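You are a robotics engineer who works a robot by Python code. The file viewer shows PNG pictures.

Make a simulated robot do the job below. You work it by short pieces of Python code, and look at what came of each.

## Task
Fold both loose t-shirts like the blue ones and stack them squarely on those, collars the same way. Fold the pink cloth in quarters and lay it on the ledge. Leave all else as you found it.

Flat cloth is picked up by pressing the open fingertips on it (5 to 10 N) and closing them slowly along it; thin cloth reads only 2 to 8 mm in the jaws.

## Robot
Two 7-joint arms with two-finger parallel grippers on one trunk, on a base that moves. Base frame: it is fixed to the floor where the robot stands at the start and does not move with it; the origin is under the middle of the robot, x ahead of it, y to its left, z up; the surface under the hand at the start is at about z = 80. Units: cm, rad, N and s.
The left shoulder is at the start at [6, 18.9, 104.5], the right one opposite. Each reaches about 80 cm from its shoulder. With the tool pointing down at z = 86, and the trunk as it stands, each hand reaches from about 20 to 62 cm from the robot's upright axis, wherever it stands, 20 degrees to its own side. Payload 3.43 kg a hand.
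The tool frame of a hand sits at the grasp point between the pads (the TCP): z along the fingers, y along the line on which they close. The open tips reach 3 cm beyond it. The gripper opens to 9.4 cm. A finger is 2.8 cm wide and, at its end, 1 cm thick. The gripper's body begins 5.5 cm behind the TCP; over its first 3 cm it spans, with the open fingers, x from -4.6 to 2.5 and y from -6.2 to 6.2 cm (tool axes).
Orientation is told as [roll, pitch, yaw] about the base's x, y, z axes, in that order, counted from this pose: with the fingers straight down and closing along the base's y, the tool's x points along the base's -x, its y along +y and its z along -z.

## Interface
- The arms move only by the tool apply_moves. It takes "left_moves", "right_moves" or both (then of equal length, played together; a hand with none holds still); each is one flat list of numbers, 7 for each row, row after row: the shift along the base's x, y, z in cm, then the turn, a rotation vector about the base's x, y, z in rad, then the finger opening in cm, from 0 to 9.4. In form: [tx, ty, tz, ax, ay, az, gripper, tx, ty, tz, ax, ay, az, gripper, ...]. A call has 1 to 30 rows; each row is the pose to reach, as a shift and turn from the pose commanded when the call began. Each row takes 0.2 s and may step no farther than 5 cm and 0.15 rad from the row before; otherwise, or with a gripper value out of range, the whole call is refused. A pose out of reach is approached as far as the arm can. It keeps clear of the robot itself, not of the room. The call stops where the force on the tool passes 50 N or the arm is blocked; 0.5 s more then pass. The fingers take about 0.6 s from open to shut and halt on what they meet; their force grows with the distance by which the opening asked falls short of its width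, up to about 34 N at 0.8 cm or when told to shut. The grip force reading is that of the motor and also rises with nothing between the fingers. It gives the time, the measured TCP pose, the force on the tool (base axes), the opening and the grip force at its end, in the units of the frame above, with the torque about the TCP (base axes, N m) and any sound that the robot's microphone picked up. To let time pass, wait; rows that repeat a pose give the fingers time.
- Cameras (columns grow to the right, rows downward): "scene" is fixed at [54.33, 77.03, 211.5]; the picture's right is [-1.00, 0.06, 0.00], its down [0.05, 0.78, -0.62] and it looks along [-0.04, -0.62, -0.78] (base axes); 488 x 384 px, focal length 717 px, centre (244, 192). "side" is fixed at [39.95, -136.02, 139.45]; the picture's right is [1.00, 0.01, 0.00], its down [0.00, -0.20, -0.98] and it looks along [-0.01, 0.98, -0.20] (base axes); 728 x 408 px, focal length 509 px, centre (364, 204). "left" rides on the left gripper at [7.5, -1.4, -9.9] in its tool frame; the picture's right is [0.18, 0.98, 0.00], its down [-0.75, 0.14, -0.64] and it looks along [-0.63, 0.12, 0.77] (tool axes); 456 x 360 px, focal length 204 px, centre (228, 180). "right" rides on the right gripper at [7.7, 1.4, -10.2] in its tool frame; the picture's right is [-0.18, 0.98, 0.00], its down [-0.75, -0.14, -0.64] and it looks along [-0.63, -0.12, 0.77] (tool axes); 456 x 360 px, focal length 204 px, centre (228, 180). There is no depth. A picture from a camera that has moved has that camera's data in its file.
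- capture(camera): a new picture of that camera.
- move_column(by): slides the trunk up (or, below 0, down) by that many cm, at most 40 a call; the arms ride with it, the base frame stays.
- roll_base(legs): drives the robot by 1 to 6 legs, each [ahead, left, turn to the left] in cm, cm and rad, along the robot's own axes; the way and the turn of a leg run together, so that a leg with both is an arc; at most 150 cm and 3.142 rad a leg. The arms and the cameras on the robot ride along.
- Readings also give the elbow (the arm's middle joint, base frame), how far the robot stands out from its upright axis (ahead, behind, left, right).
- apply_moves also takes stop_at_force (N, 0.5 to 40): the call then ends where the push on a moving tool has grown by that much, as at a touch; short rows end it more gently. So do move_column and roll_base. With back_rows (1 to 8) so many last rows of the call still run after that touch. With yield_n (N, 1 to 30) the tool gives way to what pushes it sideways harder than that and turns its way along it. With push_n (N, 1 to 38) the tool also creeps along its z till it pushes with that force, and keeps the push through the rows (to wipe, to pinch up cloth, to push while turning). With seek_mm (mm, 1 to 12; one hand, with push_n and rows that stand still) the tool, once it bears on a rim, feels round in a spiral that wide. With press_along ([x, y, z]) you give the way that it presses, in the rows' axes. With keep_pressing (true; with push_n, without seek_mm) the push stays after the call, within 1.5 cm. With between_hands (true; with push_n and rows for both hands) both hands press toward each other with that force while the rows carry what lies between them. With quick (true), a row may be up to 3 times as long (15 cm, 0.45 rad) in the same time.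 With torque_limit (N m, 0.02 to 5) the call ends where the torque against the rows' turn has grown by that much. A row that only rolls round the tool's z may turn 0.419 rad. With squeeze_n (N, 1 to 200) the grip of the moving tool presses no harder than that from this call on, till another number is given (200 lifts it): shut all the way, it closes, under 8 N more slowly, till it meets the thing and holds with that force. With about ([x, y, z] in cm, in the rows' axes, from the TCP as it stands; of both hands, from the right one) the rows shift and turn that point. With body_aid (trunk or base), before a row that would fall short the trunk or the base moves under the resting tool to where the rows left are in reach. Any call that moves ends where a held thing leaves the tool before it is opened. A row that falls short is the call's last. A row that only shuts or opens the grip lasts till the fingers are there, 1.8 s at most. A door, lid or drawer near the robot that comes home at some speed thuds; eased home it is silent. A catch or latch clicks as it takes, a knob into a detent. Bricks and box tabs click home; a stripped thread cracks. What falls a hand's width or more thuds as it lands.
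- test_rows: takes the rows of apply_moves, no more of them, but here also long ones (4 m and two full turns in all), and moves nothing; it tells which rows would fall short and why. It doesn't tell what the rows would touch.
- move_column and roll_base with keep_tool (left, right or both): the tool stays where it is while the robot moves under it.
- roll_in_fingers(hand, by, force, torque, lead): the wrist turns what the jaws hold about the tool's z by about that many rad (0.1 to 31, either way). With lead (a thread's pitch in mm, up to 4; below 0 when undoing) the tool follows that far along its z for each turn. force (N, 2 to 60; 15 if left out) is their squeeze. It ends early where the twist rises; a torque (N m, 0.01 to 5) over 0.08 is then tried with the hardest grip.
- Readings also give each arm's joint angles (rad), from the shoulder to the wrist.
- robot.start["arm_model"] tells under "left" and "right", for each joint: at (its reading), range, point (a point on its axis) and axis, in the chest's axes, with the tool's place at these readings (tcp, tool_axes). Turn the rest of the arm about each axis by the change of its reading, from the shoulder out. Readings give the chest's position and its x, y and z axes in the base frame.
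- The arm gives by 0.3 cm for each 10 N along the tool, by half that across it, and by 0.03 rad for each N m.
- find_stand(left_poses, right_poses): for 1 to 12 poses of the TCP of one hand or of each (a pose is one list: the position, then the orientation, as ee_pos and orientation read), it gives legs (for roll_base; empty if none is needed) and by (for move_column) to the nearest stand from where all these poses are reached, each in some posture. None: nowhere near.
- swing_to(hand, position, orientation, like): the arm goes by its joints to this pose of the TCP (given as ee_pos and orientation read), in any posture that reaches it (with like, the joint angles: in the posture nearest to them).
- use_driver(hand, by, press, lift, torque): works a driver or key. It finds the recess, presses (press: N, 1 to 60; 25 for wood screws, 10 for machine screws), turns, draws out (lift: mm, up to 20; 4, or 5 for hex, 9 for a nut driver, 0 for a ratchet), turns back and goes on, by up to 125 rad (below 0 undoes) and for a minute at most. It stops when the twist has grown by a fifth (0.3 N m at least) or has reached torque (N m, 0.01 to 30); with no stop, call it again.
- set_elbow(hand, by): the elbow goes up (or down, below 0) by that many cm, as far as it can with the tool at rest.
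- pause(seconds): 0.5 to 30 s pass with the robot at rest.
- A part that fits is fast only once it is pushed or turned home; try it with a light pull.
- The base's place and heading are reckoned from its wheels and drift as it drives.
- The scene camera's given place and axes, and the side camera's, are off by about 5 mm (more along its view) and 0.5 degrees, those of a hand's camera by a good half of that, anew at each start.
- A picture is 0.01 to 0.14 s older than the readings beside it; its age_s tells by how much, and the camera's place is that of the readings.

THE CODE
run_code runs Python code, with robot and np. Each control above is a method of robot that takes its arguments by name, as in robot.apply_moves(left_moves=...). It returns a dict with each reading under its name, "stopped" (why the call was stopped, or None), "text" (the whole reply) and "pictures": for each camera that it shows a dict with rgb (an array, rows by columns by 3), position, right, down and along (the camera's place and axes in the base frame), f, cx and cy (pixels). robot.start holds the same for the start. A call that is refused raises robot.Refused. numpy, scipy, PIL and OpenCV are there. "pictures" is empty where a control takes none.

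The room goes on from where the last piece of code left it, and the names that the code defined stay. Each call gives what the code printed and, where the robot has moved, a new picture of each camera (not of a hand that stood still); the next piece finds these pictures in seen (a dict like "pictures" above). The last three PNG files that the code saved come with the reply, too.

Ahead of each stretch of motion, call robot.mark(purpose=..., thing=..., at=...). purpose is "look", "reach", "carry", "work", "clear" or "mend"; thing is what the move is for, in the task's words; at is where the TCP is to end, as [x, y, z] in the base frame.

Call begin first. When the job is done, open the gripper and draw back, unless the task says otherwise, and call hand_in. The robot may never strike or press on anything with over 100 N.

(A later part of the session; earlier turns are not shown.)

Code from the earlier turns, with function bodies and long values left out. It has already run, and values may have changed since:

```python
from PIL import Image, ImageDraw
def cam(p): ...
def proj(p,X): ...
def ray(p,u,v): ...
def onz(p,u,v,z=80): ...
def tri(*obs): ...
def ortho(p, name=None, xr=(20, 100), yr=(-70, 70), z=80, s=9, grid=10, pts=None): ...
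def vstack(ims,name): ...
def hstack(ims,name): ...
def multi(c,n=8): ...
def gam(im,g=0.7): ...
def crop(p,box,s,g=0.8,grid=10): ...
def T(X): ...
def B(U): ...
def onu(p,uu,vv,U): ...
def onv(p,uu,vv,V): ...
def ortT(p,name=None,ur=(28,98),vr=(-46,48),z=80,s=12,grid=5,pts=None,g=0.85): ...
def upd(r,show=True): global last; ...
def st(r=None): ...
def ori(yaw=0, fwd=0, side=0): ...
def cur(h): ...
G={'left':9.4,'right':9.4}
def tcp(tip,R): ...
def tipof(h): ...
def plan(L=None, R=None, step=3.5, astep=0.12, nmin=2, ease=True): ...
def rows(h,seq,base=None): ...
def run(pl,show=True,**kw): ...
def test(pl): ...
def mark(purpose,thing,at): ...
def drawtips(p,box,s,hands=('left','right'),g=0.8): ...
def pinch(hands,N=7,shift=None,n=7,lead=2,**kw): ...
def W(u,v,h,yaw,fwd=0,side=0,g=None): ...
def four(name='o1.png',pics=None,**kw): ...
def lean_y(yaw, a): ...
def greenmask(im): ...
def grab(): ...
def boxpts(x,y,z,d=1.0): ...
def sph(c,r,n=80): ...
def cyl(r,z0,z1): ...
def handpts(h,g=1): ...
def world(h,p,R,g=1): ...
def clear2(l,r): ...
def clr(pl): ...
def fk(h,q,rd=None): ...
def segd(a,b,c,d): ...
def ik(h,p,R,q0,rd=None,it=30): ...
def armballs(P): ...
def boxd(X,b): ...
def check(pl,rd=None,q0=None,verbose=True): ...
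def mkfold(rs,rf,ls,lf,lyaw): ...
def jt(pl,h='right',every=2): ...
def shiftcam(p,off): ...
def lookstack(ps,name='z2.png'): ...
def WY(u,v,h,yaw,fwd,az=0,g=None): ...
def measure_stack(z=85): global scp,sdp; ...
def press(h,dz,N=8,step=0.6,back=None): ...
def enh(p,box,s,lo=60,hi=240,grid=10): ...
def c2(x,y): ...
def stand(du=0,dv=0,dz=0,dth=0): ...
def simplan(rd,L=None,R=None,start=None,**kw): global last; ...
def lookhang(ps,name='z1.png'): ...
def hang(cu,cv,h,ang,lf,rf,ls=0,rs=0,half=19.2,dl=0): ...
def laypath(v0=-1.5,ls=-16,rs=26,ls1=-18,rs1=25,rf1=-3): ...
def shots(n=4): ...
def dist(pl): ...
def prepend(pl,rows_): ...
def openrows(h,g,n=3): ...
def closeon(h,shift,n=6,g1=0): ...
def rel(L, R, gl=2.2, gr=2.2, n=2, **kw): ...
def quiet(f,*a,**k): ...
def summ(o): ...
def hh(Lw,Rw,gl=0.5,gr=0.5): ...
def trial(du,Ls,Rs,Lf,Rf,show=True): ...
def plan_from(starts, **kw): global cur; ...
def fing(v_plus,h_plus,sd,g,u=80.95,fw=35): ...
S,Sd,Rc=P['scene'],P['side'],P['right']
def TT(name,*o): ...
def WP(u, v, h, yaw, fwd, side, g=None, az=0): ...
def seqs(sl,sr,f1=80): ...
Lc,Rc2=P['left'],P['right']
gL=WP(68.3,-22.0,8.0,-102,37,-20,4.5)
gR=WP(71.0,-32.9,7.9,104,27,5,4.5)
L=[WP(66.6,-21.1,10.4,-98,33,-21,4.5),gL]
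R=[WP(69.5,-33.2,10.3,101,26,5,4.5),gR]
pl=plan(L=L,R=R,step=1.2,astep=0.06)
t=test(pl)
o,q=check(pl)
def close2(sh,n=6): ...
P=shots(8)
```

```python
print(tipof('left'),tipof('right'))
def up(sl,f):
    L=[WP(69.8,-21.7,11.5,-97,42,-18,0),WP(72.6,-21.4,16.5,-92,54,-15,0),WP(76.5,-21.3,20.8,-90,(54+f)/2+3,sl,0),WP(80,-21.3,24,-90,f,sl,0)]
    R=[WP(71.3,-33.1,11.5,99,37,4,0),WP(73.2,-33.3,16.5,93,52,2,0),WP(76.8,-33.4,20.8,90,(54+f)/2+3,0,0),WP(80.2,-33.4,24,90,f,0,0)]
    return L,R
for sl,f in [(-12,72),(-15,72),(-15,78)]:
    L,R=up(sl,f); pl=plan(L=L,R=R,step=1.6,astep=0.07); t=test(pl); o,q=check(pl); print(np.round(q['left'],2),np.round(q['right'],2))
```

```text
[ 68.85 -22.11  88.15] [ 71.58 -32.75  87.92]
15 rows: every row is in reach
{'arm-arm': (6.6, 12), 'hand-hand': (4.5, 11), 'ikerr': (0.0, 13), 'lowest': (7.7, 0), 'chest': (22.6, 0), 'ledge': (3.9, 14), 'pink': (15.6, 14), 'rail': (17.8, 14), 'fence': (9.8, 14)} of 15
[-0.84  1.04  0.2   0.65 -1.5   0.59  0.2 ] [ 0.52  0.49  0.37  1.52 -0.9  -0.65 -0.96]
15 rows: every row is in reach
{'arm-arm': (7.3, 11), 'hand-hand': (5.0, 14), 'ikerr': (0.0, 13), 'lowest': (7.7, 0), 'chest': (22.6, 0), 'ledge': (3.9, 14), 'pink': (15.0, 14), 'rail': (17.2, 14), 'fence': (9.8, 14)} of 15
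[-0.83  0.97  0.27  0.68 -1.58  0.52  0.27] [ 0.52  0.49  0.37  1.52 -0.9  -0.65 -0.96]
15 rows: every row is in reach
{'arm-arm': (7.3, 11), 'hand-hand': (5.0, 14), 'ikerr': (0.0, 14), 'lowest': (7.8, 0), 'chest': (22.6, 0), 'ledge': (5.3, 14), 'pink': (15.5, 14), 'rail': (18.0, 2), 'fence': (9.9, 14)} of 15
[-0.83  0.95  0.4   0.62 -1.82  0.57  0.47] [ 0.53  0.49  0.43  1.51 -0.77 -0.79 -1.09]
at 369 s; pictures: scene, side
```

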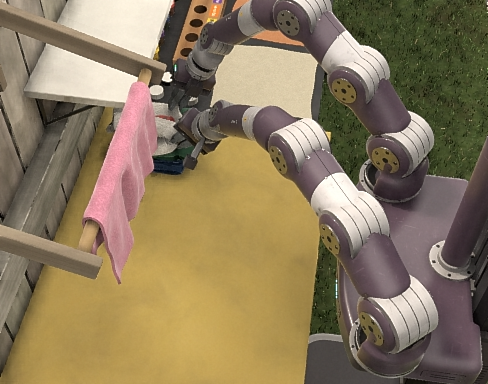

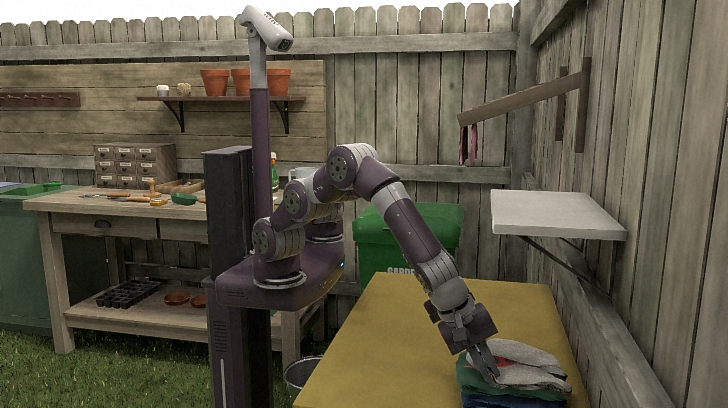

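```python
L,R=up(-14,76); pl=plan(L=L,R=R,step=1.6,astep=0.07)
mark('mend','grey t-shirt',pl['right'][-1][0]); r=run(pl)
P=shots(8)
enh(P['side'],(430,250,600,408),5,lo=20).save('o1.png')
hstack([enh(P['left'],(100,0,400,240),2.5,lo=10,hi=170,grid=20),enh(P['right'],(60,0,360,240),2.5,lo=20,hi=200,grid=20)],'o2.png')
enh(P['scene'],(80,50,230,200),5,lo=20).save('o3.png')
```

```text
t 372.0 stopped: None
  l T [ 77.18 -20.61 104.82] dir [ 0.94 -0.24 -0.23] y [ 0.24 -0.    0.97] F [-0.34 -0.79 -1.4 ] gap 0.74 4.6 elb [ 39.9    4.21 116.3 ]
  r T [ 77.24 -33.33 104.8 ] dir [ 0.97 -0.01 -0.25] y [-0.25  0.   -0.97] F [ 0.46  0.71 -0.3 ] gap 0.74 10.7 elb [ 39.31 -22.71 127.79]
at 374 s; pictures: scene, right, left, side, o1.png, o2.png, o3.png
```

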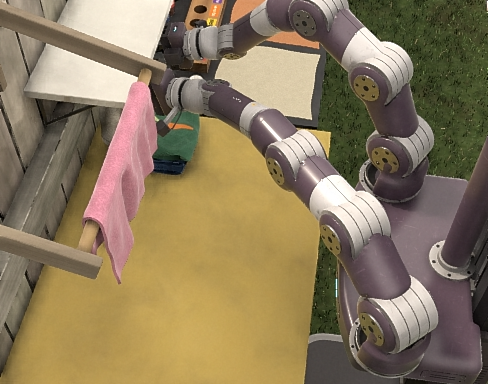

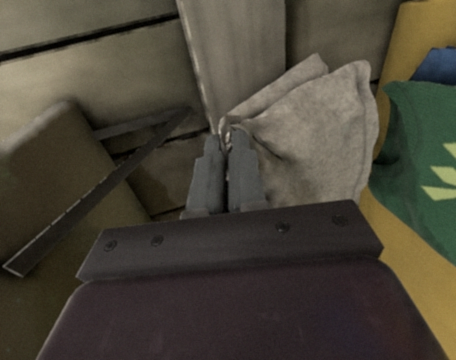

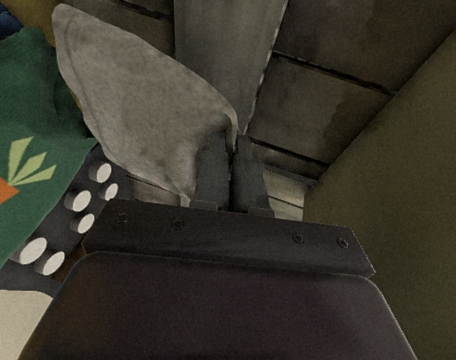

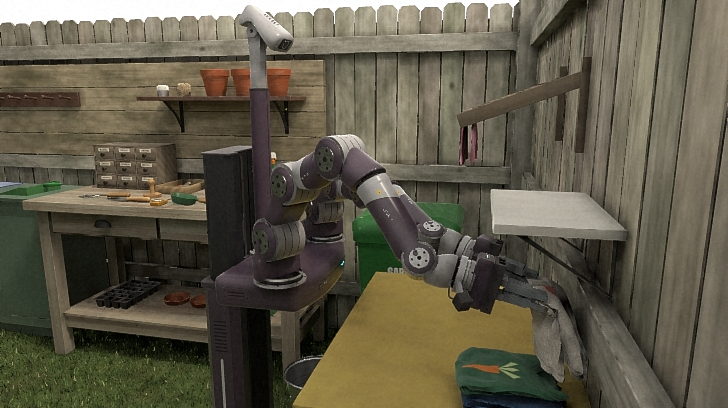

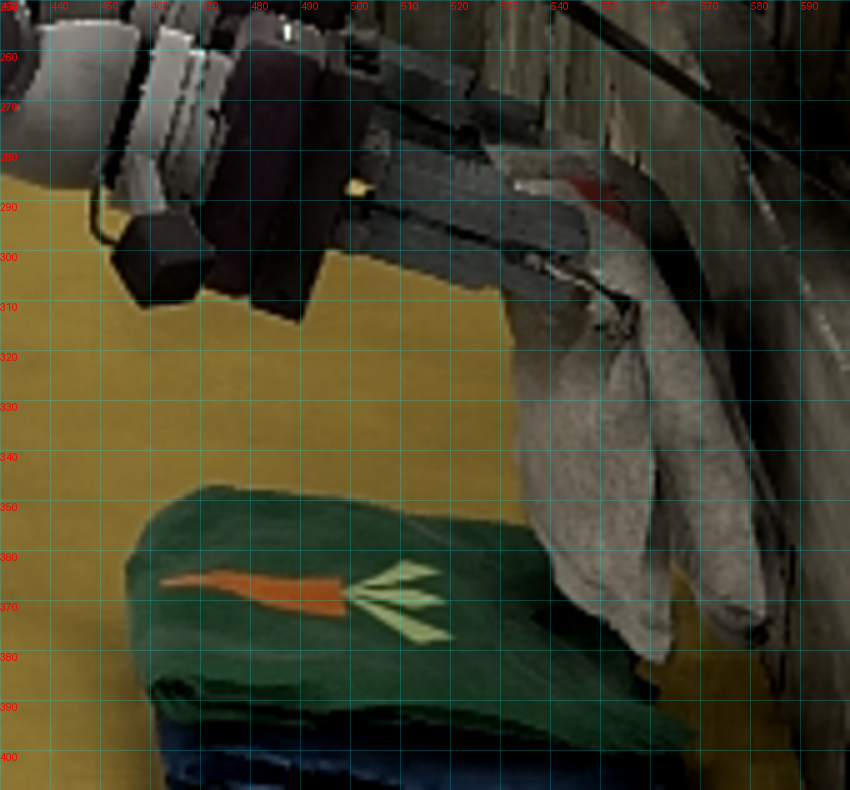

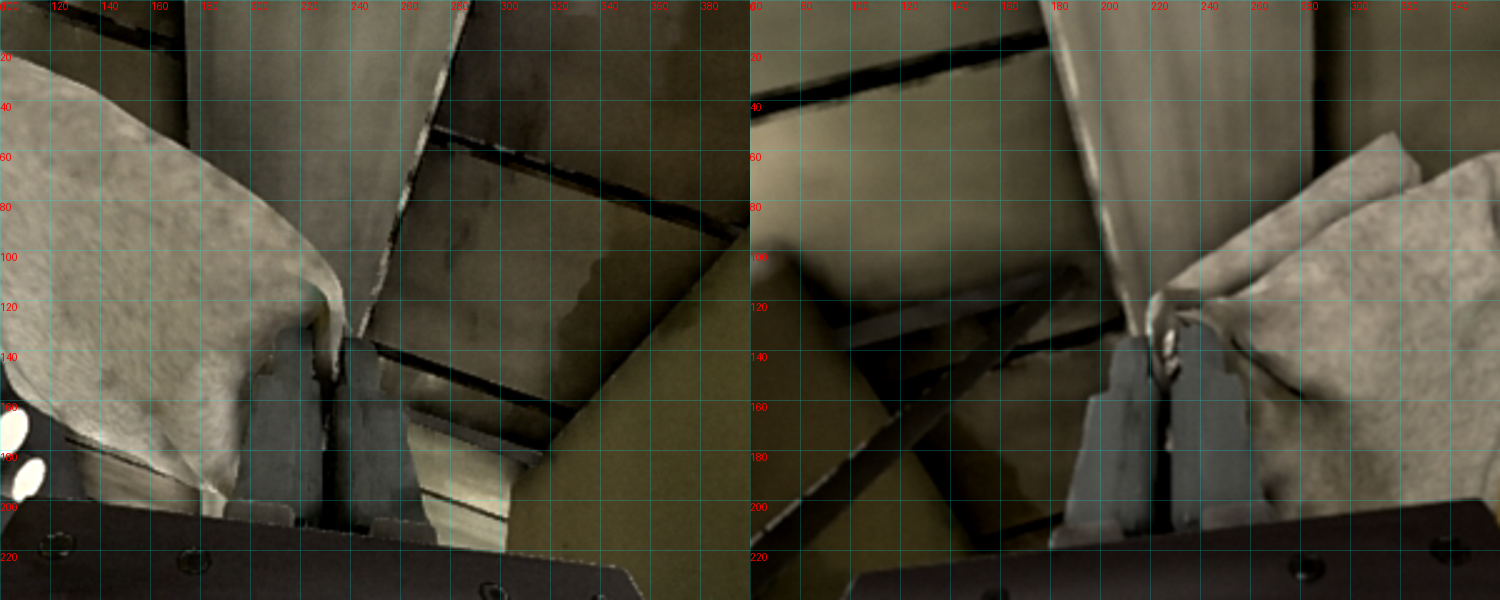

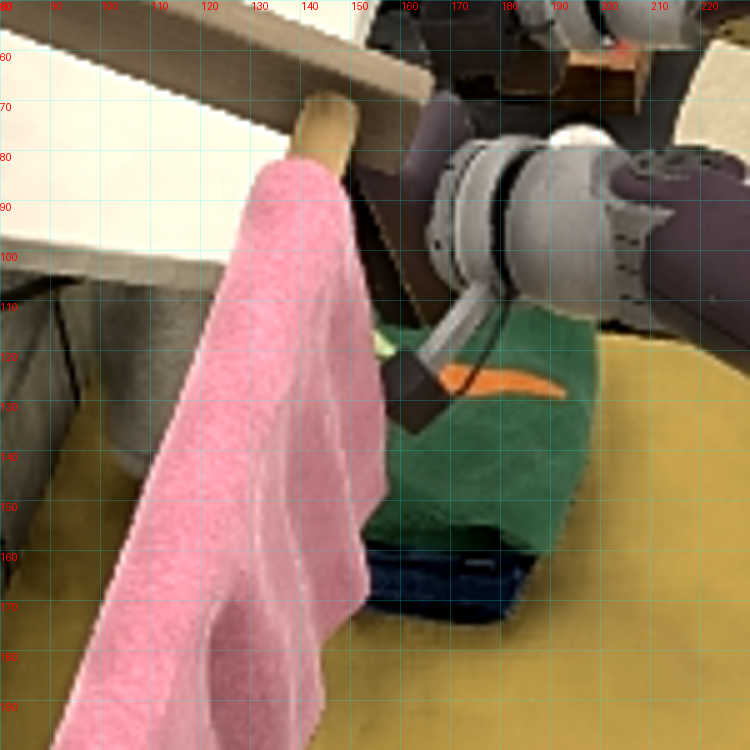

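```python
S,Sd,Rc,Lc=P['scene'],P['side'],P['right'],P['left']
TT('hem -v',(Rc,365,63),(Sd,561,381))
TT('shoulder -v',(Rc,316,55),(Sd,580,378))
print('hem +v on v=-19.5',onv(Lc,57,6,-19.5).round(1),' v=-21',onv(Lc,57,6,-21).round(1), ' v=-18',onv(Lc,57,6,-18).round(1))
TT('hem +v',(Lc,57,6),(S,109,146))
TT('green -v collar corner',(Rc,385,85),(Sd,568,397))
TT('green -v near',(S,198,110),(Sd,461,386))
TT('carrot top',(S,167,126),(Sd,499,369))
TT('carrot tip',(S,193,129),(Sd,462,367))
for px in [(560,281),(566,292),(572,308),(578,330),(583,350),(585,365)]:
    print(px,onv(Sd,*px,-21).round(1),onv(Sd,*px,-27).round(1))
enh(Sd,(520,265,600,400),7,lo=5,hi=130).save('o1.png')
enh(Lc,(0,0,260,260),3.5,lo=10,hi=150,grid=20).save('o2.png')
enh(Rc,(200,20,456,276),3.5,lo=10,hi=170,grid=20).save('o3.png')
```

```text
hem -v [ 83.8 -35.5  90.2] [0.09, 0.09]
shoulder -v [ 86.9 -36.6  92.4] [0.65, 0.65]
hem +v on v=-19.5 [ 88.5 -19.5  84.4]  v=-21 [ 91.8 -21.   80.8]  v=-18 [ 85.1 -18.   88.1]
hem +v [ 83.4 -17.2  89.8] [0.05, 0.05]
green -v collar corner [ 85.9 -32.   85.2] [0.08, 0.08]
green -v near [ 66.3 -34.9  86.5] [0.09, 0.09]
carrot top [ 73.  -28.1  86.9] [0.52, 0.52]
carrot tip [ 66.2 -28.3  86.7] [0.09, 0.09]
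(560, 281) [ 84.6 -21.  103.7] [ 83.6 -27.  105.8]
(566, 292) [ 85.9 -21.  101.5] [ 84.9 -27.  103.7]
(572, 308) [ 87.3 -21.   98.2] [ 86.2 -27.  100.7]
(578, 330) [ 88.8 -21.   93.7] [ 87.6 -27.   96.3]
(583, 350) [ 90.1 -21.   89.4] [ 88.8 -27.   92.3]
(585, 365) [ 90.8 -21.   86.2] [ 89.4 -27.   89.3]
at 374 s; pictures: o1.png, o2.png, o3.png
```

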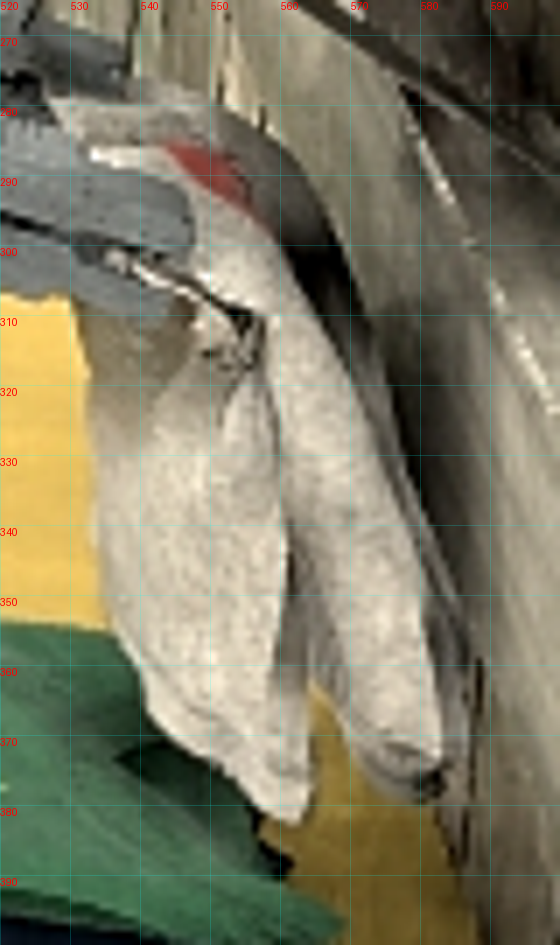

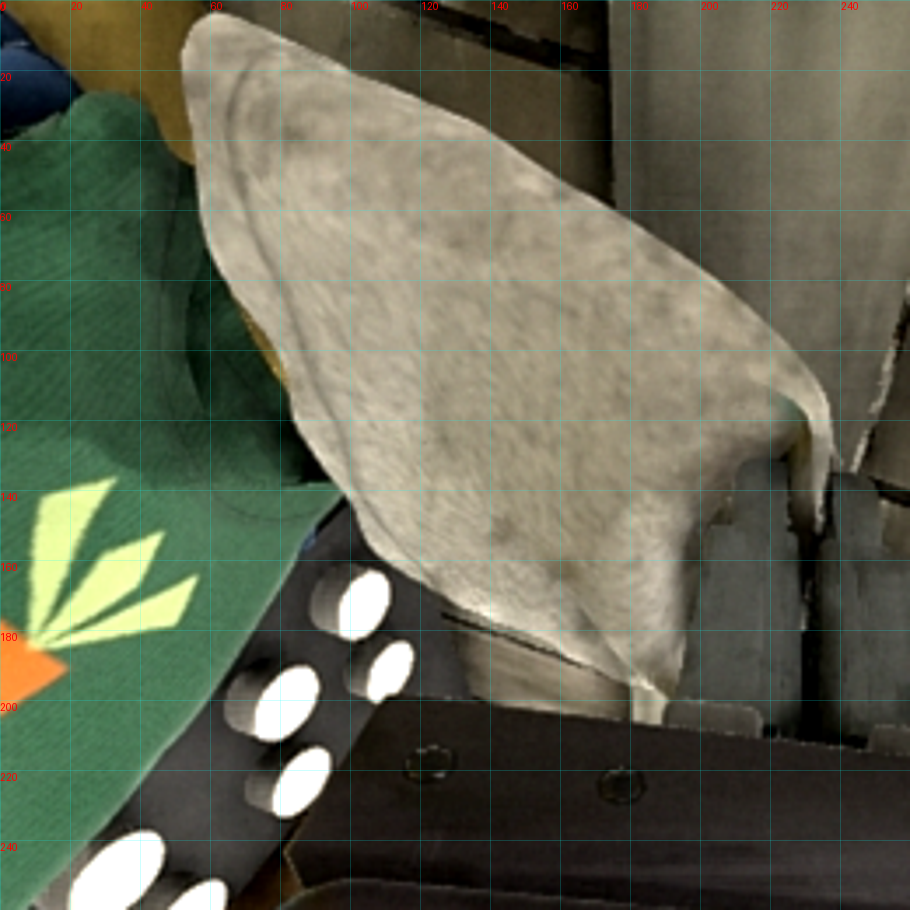

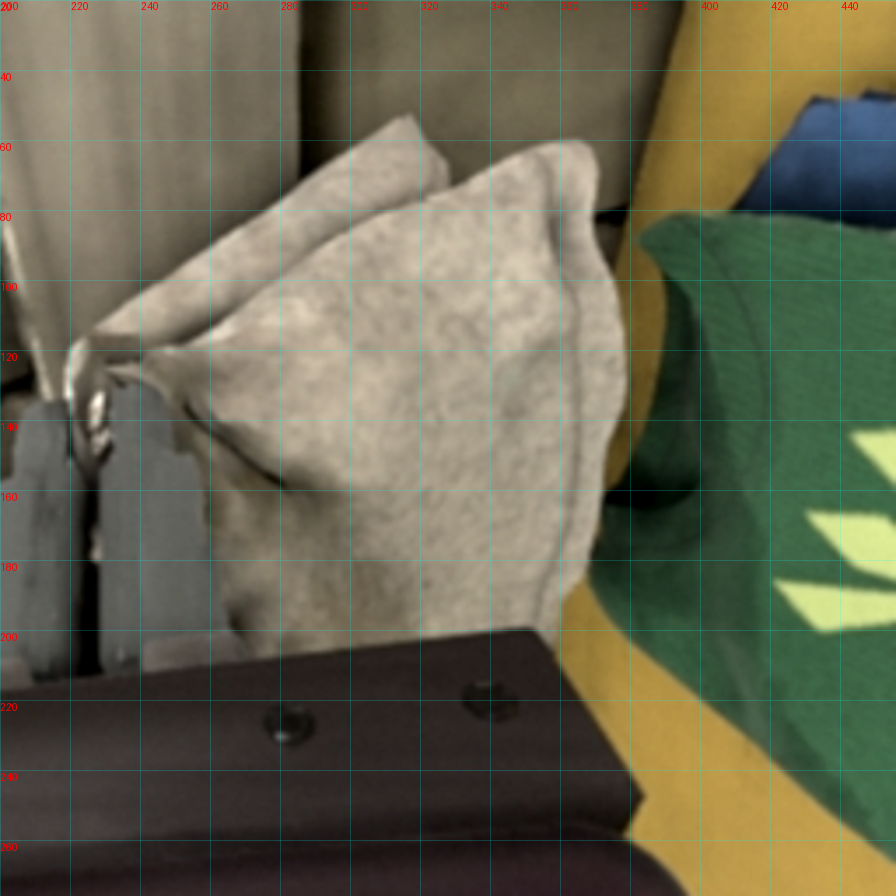

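```python
P2=shots(20); S=P2['scene']
im=enh(S,(85,90,140,160),12,lo=10,hi=160,grid=5)
D=ImageDraw.Draw(im)
for q in [(86.9,-36.6,92.4),(83.8,-35.5,90.2),(83.4,-17.2,89.8),(87,-20.5,91),(87,-24,91),(87,-28,91),(85,-20.5,99),(86.2,-27,100.7),(88.8,-27,92.3)]:
    uv=proj(S,B(np.array(q))); c=((uv[0]-85)*12,(uv[1]-90)*12); D.ellipse([c[0]-4,c[1]-4,c[0]+4,c[1]+4],outline=(255,255,0)); D.text((c[0]+5,c[1]),str(q),fill=(255,255,0))
im.save('o1.png')
enh(P2['side'],(535,270,595,385),9,lo=5,hi=110,grid=500).save('o2.png')
```

```text
at 374 s; pictures: o1.png, o2.png
```

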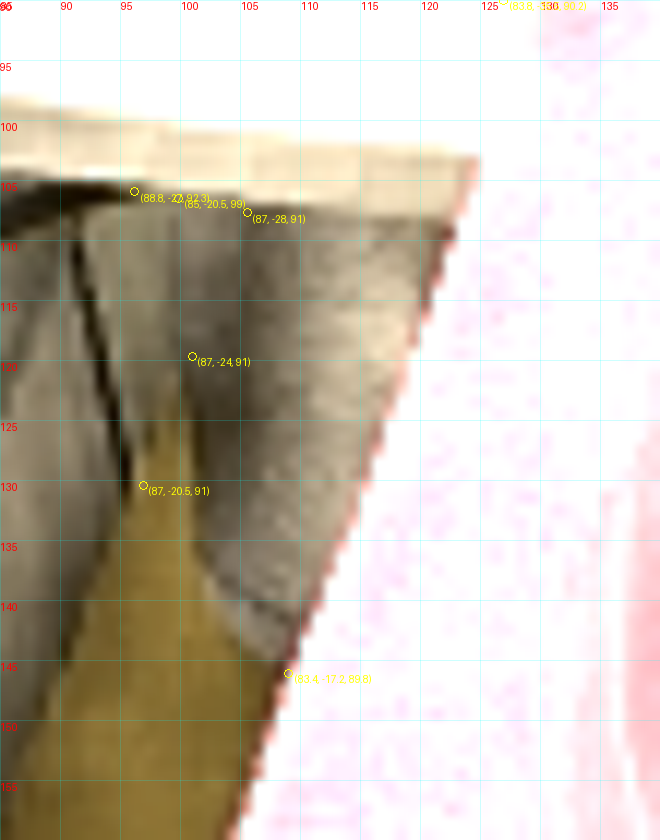

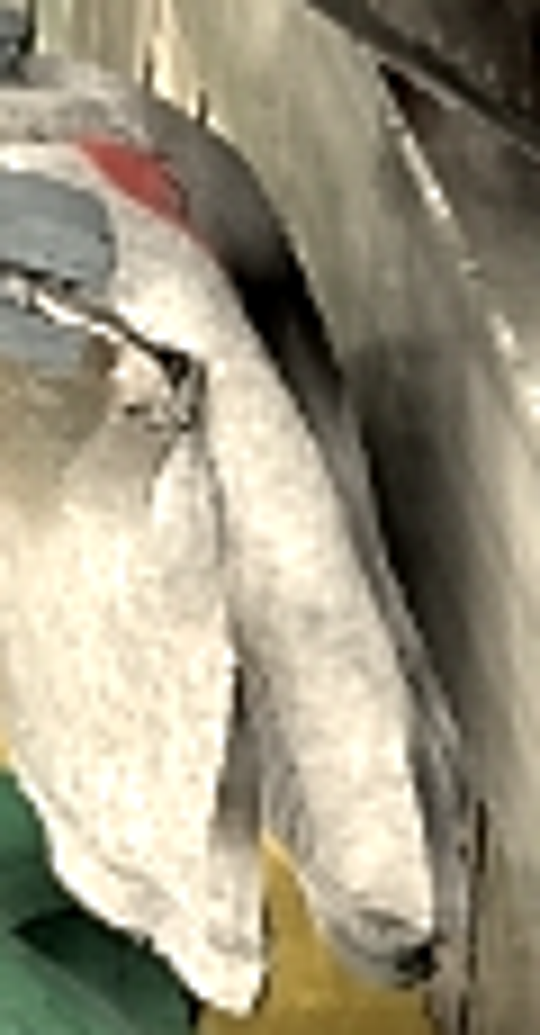

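```python
L=[WP(80,-20.6,24,-90,76,-10,0)]; R=[WP(80.2,-33.7,24,90,76,0,0)]
pl=plan(L=L,R=R,step=0.3,astep=0.03); t=test(pl); o,q=check(pl)
mark('mend','grey t-shirt',pl['right'][-1][0]); r=run(pl,stop_at_force=2.5)
P=shots(16)
hstack([enh(P['side'],(520,270,595,385),7,lo=5,hi=120,grid=500),enh(P['scene'],(85,90,140,160),11,lo=10,hi=160,grid=500)],'o1.png')
hstack([enh(P['left'],(0,0,300,240),2.5,lo=10,hi=170,grid=20),enh(P['right'],(156,0,456,240),2.5,lo=20,hi=200,grid=20)],'o2.png')
```

```text
4 rows: every row is in reach
{'arm-arm': (6.9, 0), 'hand-hand': (4.7, 0), 'ikerr': (0.0, 2), 'lowest': (21.1, 0), 'chest': (25.9, 3), 'ledge': (4.9, 0), 'pink': (15.7, 0), 'rail': (18.4, 0), 'fence': (9.9, 0)} of 4
t 374.8 stopped: None
  l T [ 77.16 -20.09 104.77] dir [ 0.96 -0.18 -0.24] y [0.24 0.   0.97] F [-0.38 -1.1  -1.  ] gap 0.74 4.3 elb [ 39.82   3.68 115.89]
  r T [ 77.3  -33.68 104.83] dir [ 0.97 -0.01 -0.24] y [-0.24  0.   -0.97] F [ 0.63  1.36 -0.3 ] gap 0.74 11.1 elb [ 39.35 -22.9  127.7 ]
at 376 s; pictures: scene, right, left, side, o1.png, o2.png
```

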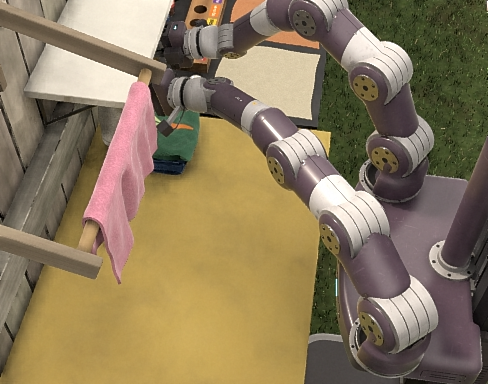

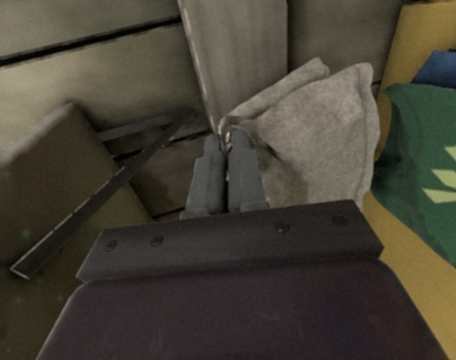

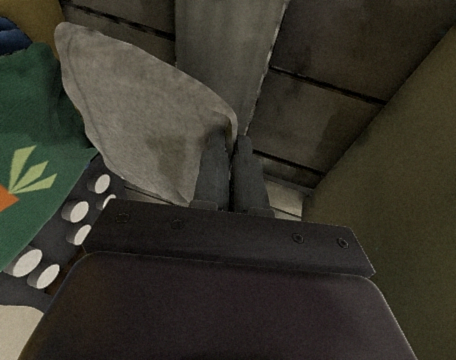

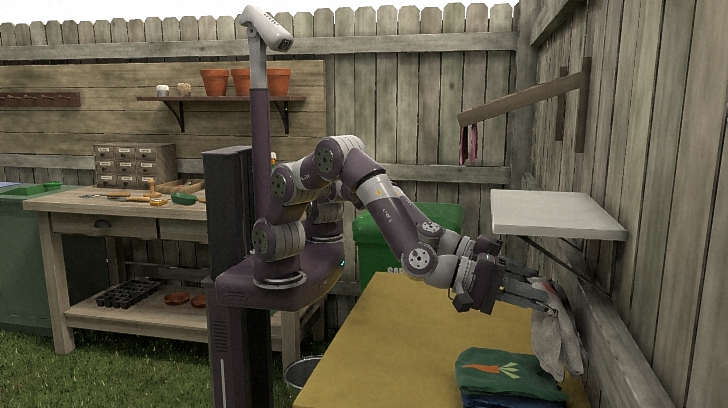

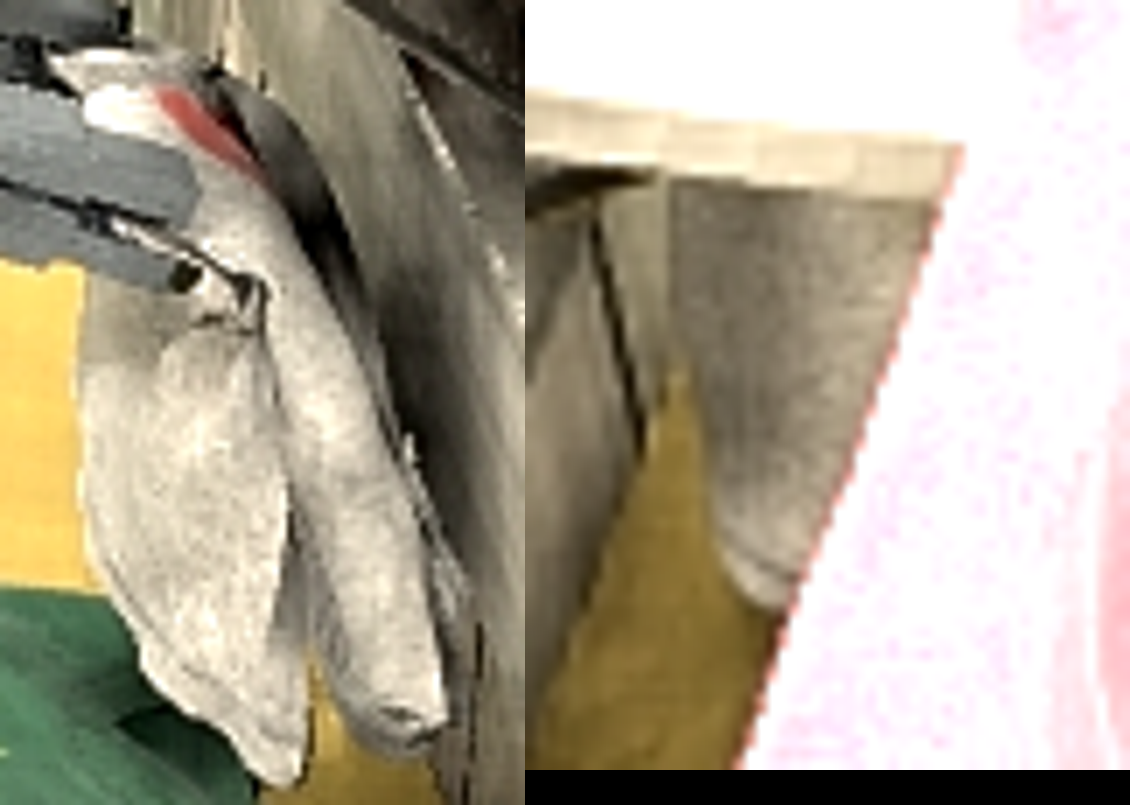

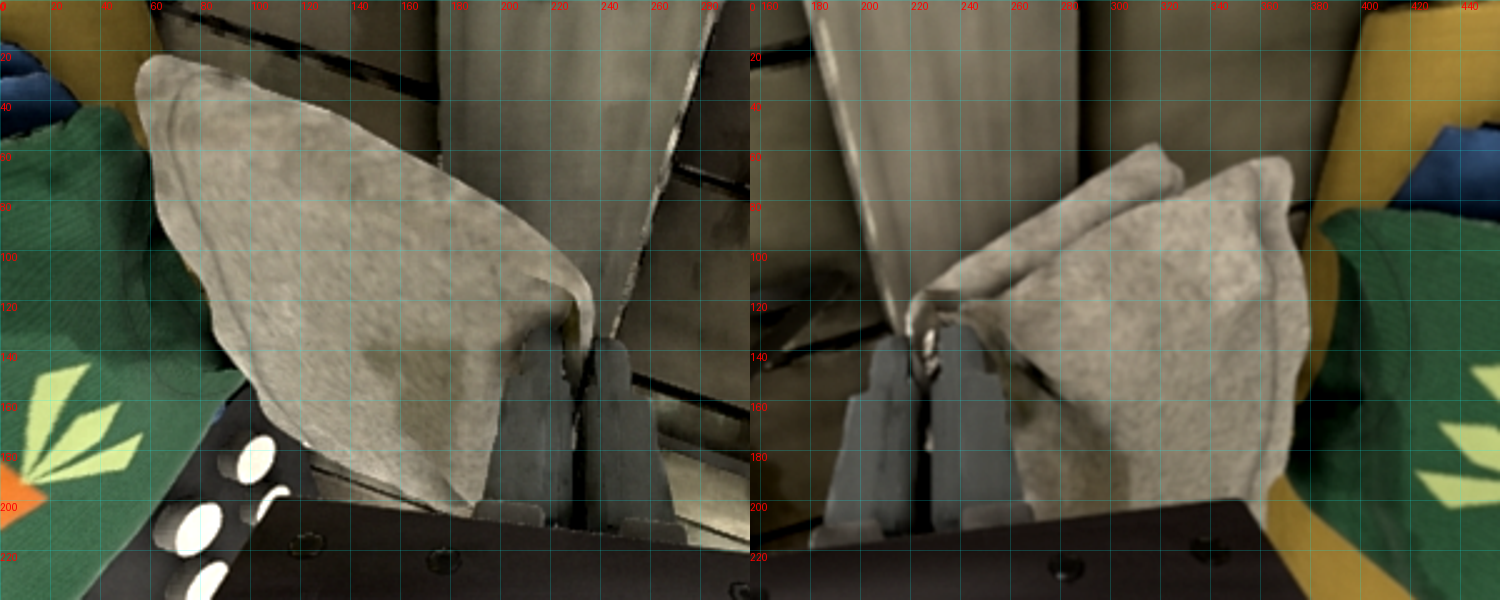

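```python
S,Sd,Rc,Lc=P['scene'],P['side'],P['right'],P['left']
im=enh(Sd,(520,270,600,390),8,lo=5,hi=120,grid=500); D=ImageDraw.Draw(im)
im2=enh(S,(85,90,140,160),13,lo=10,hi=160,grid=500); D2=ImageDraw.Draw(im2)
for px,col in [((235,120),'red'),((226,104),'yellow'),((200,85),'cyan'),((140,47),'lime'),((100,31),'orange'),((58,24),'magenta')]:
    for V in (-17,-18,-19,-20,-21,-22):
        X=onv(Lc,*px,V); uv=proj(Sd,B(X)); c=((uv[0]-520)*8,(uv[1]-270)*8); D.ellipse([c[0]-3,c[1]-3,c[0]+3,c[1]+3],outline=col); D.text((c[0]+4,c[1]),str(V),fill=col)
        uv=proj(S,B(X)); c=((uv[0]-85)*13,(uv[1]-90)*13); D2.ellipse([c[0]-3,c[1]-3,c[0]+3,c[1]+3],outline=col); D2.text((c[0]+4,c[1]),str(V),fill=col)
    print(px,[onv(Lc,*px,V).round(1).tolist() for V in (-18,-20,-22)])
hstack([im,im2],'o1.png')
```

```text
(235, 120) [[79.6, -18.0, 104.2], [82.7, -20.0, 103.9], [85.8, -22.0, 103.5]]
(226, 104) [[81.1, -18.0, 103.2], [84.6, -20.0, 102.6], [88.1, -22.0, 101.9]]
(200, 85) [[82.5, -18.0, 100.8], [86.3, -20.0, 99.5], [90.2, -22.0, 98.2]]
(140, 47) [[85.4, -18.0, 94.5], [90.1, -20.0, 91.4], [94.8, -22.0, 88.3]]
(100, 31) [[86.0, -18.0, 90.5], [90.9, -20.0, 86.3], [95.8, -22.0, 82.1]]
(58, 24) [[84.8, -18.0, 87.6], [89.4, -20.0, 82.6], [93.9, -22.0, 77.6]]
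at 376 s; pictures: o1.png
```

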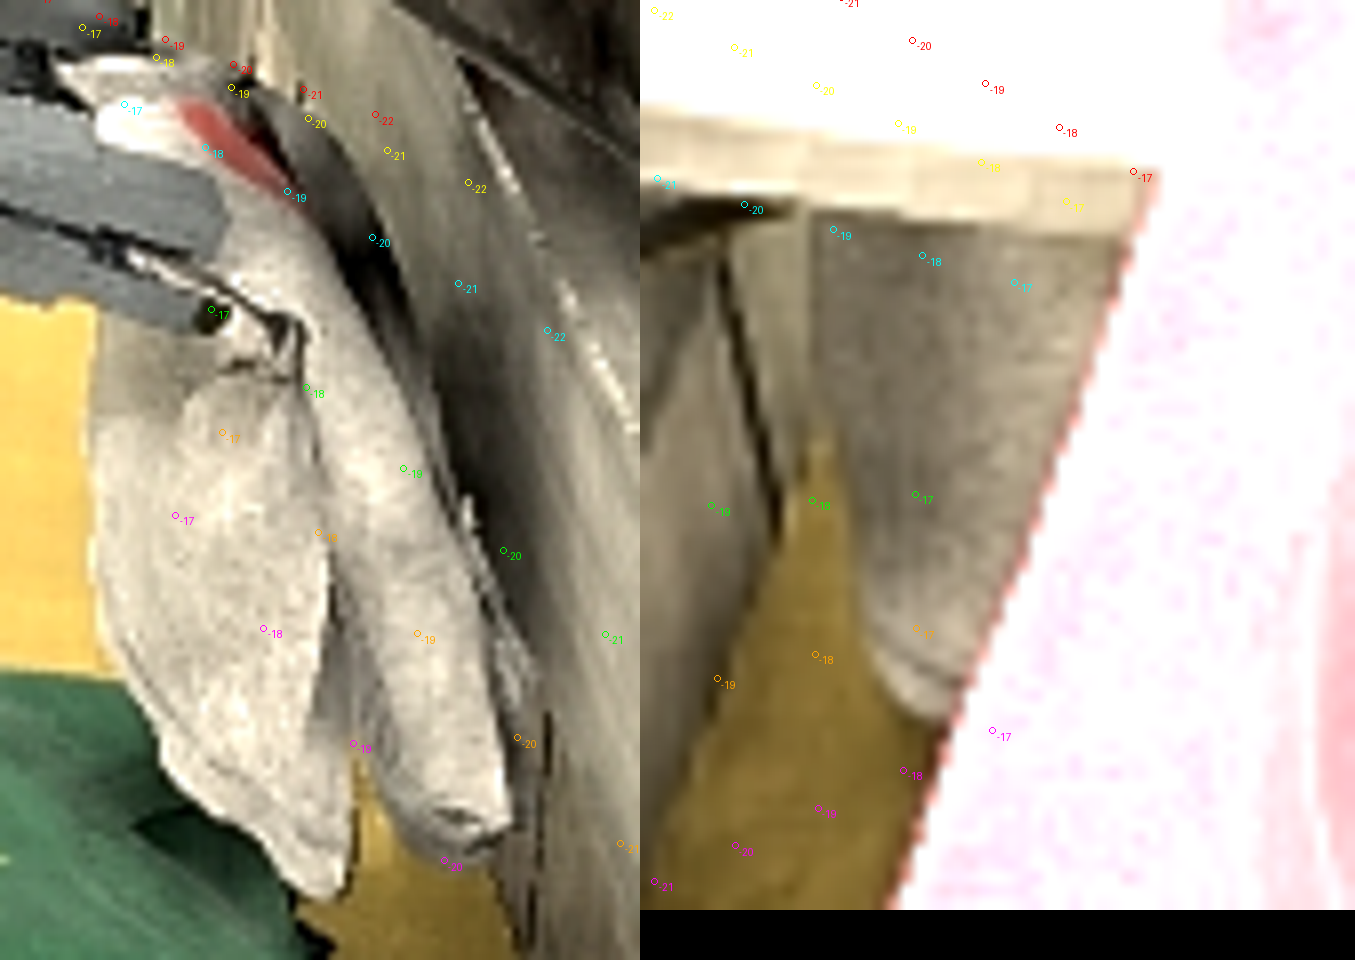

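```python
vl,vr_=-20.85,-33.85
L=[WP(82.6,vl,22,-90,74,-12,0),WP(82.6,vl,19.8,-90,70,-12,0),WP(80,vl,18.6,-90,65,-12,0),WP(76,vl,16.3,-90,58,-12,0)]
R=[WP(82.8,vr_,22,90,74,0,0),WP(82.8,vr_,19.8,90,70,0,0),WP(80.2,vr_,18.6,90,65,0,0),WP(76.0,vr_,16.3,90,58,0,0)]
pl=plan(L=L,R=R,step=1.3,astep=0.06); t=test(pl); o,q=check(pl)
if 'every row is in reach' in t['text'] and min(o['hand-hand'])>3 and min(o['ledge'])>3:
    mark('carry','grey t-shirt',pl['right'][-1][0]); r=run(pl)
    P=shots(12)
    hstack([enh(P['side'],(470,280,600,408),6,lo=5,hi=160),enh(P['scene'],(85,80,200,180),6,lo=10,hi=200)],'o1.png')
    hstack([enh(P['left'],(100,0,400,240),2.5,lo=10,hi=170,grid=20),enh(P['right'],(60,0,360,240),2.5,lo=20,hi=200,grid=20)],'o2.png')
```

```text
11 rows: every row is in reach
{'arm-arm': (7.1, 0), 'hand-hand': (5.1, 0), 'ikerr': (0.0, 9), 'lowest': (15.2, 10), 'chest': (24.4, 10), 'ledge': (4.8, 0), 'pink': (14.7, 4), 'rail': (18.4, 8), 'fence': (7.2, 3)} of 11
t 378.7 stopped: None
  l T [ 73.51 -20.27  97.92] dir [ 0.83 -0.21 -0.52] y [ 0.53 -0.    0.85] F [-0.11 -0.94 -1.6 ] gap 0.74 4.0 elb [ 39.48   3.83 117.72]
  r T [ 73.49 -33.91  97.95] dir [ 0.85  0.01 -0.53] y [-0.53 -0.   -0.85] F [ 0.32  1.4  -0.2 ] gap 0.74 11.1 elb [ 39.16 -23.54 127.82]
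at 380 s; pictures: scene, right, left, side, o1.png, o2.png
```

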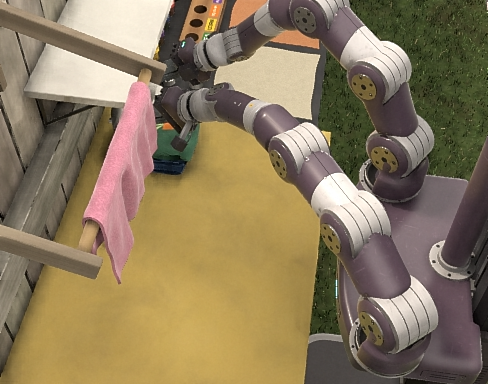

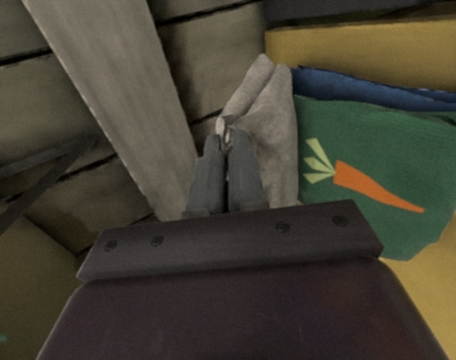

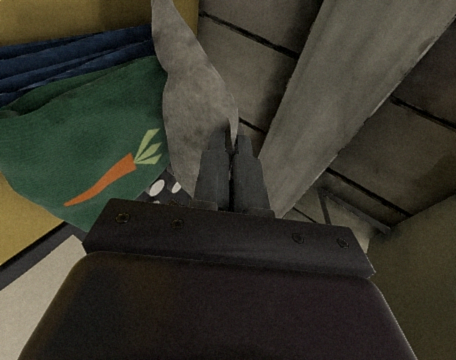

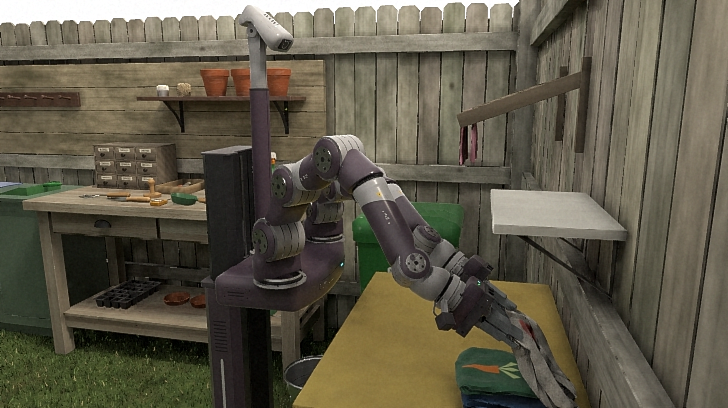

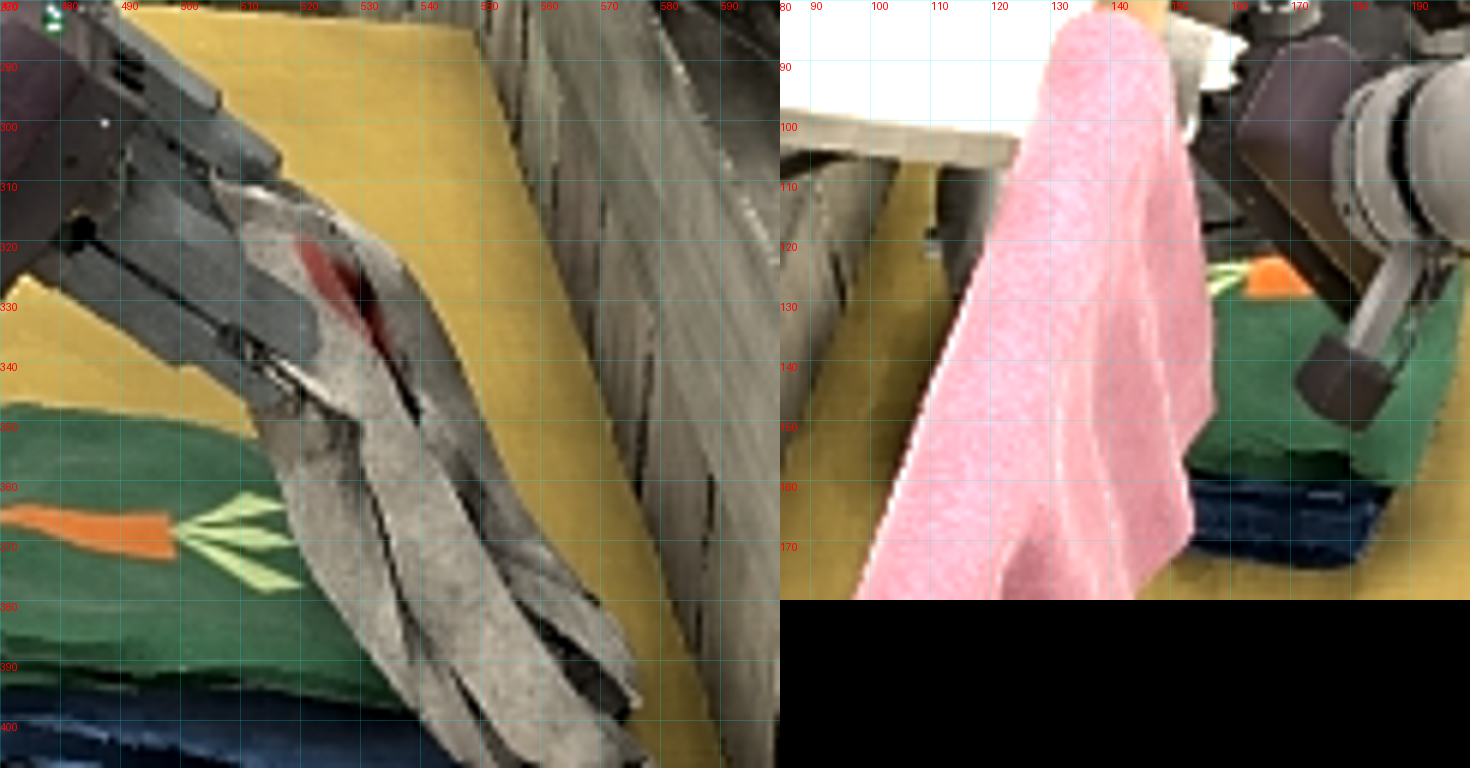

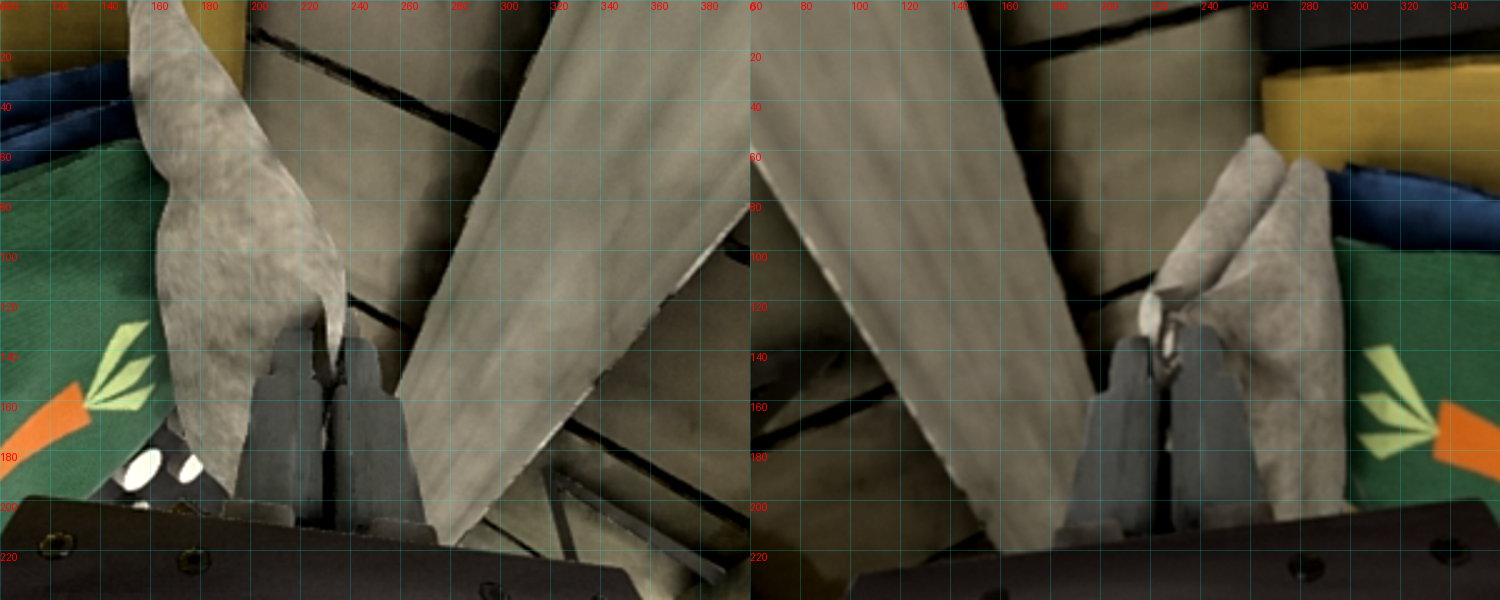

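```python
L=[WP(72.3,vl,13.2,-90,56,-12,0),WP(69.6,vl,10.2,-90,56,-12,0),WP(68.4,vl,8.1,-90,56,-12,0)]
R=[WP(72.3,vr_+.1,13.2,90,56,0,0),WP(69.6,vr_+.2,10.4,90,56,0,0),WP(68.4,vr_+.2,8.5,90,56,0,0)]
pl=plan(L=L,R=R,step=1.3,astep=0.06); t=test(pl); o,q=check(pl)
if 'every row is in reach' in t['text'] and min(o['hand-hand'])>3 and min(o['ledge'])>3:
    mark('carry','grey t-shirt',pl['right'][-1][0]); r=run(pl)
    P=shots(12)
    hstack([enh(P['side'],(440,300,590,408),6,lo=5,hi=160),enh(P['scene'],(85,80,200,180),6,lo=10,hi=200)],'o1.png')
    hstack([enh(P['left'],(100,0,400,240),2.5,lo=10,hi=170,grid=20),enh(P['right'],(60,0,360,240),2.5,lo=20,hi=200,grid=20)],'o2.png')
```

```text
10 rows: every row is in reach
{'arm-arm': (7.4, 6), 'hand-hand': (5.2, 6), 'ikerr': (0.0, 5), 'lowest': (7.0, 9), 'chest': (15.5, 9), 'ledge': (9.8, 0), 'pink': (16.5, 0), 'rail': (18.8, 0), 'fence': (14.1, 0)} of 10
t 382.4 stopped: None
  l T [ 65.93 -20.19  89.9 ] dir [ 0.81 -0.21 -0.54] y [ 0.56 -0.    0.83] F [ 0.1  -0.49 -0.9 ] gap 0.74 4.0 elb [ 36.28   2.94 116.42]
  r T [ 65.9  -33.66  90.3 ] dir [ 0.83  0.   -0.56] y [-0.56  0.   -0.83] F [ 0.62  0.95 -0.1 ] gap 0.74 9.8 elb [ 38.11 -25.29 125.69]
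at 383 s; pictures: scene, right, left, side, o1.png, o2.png
```

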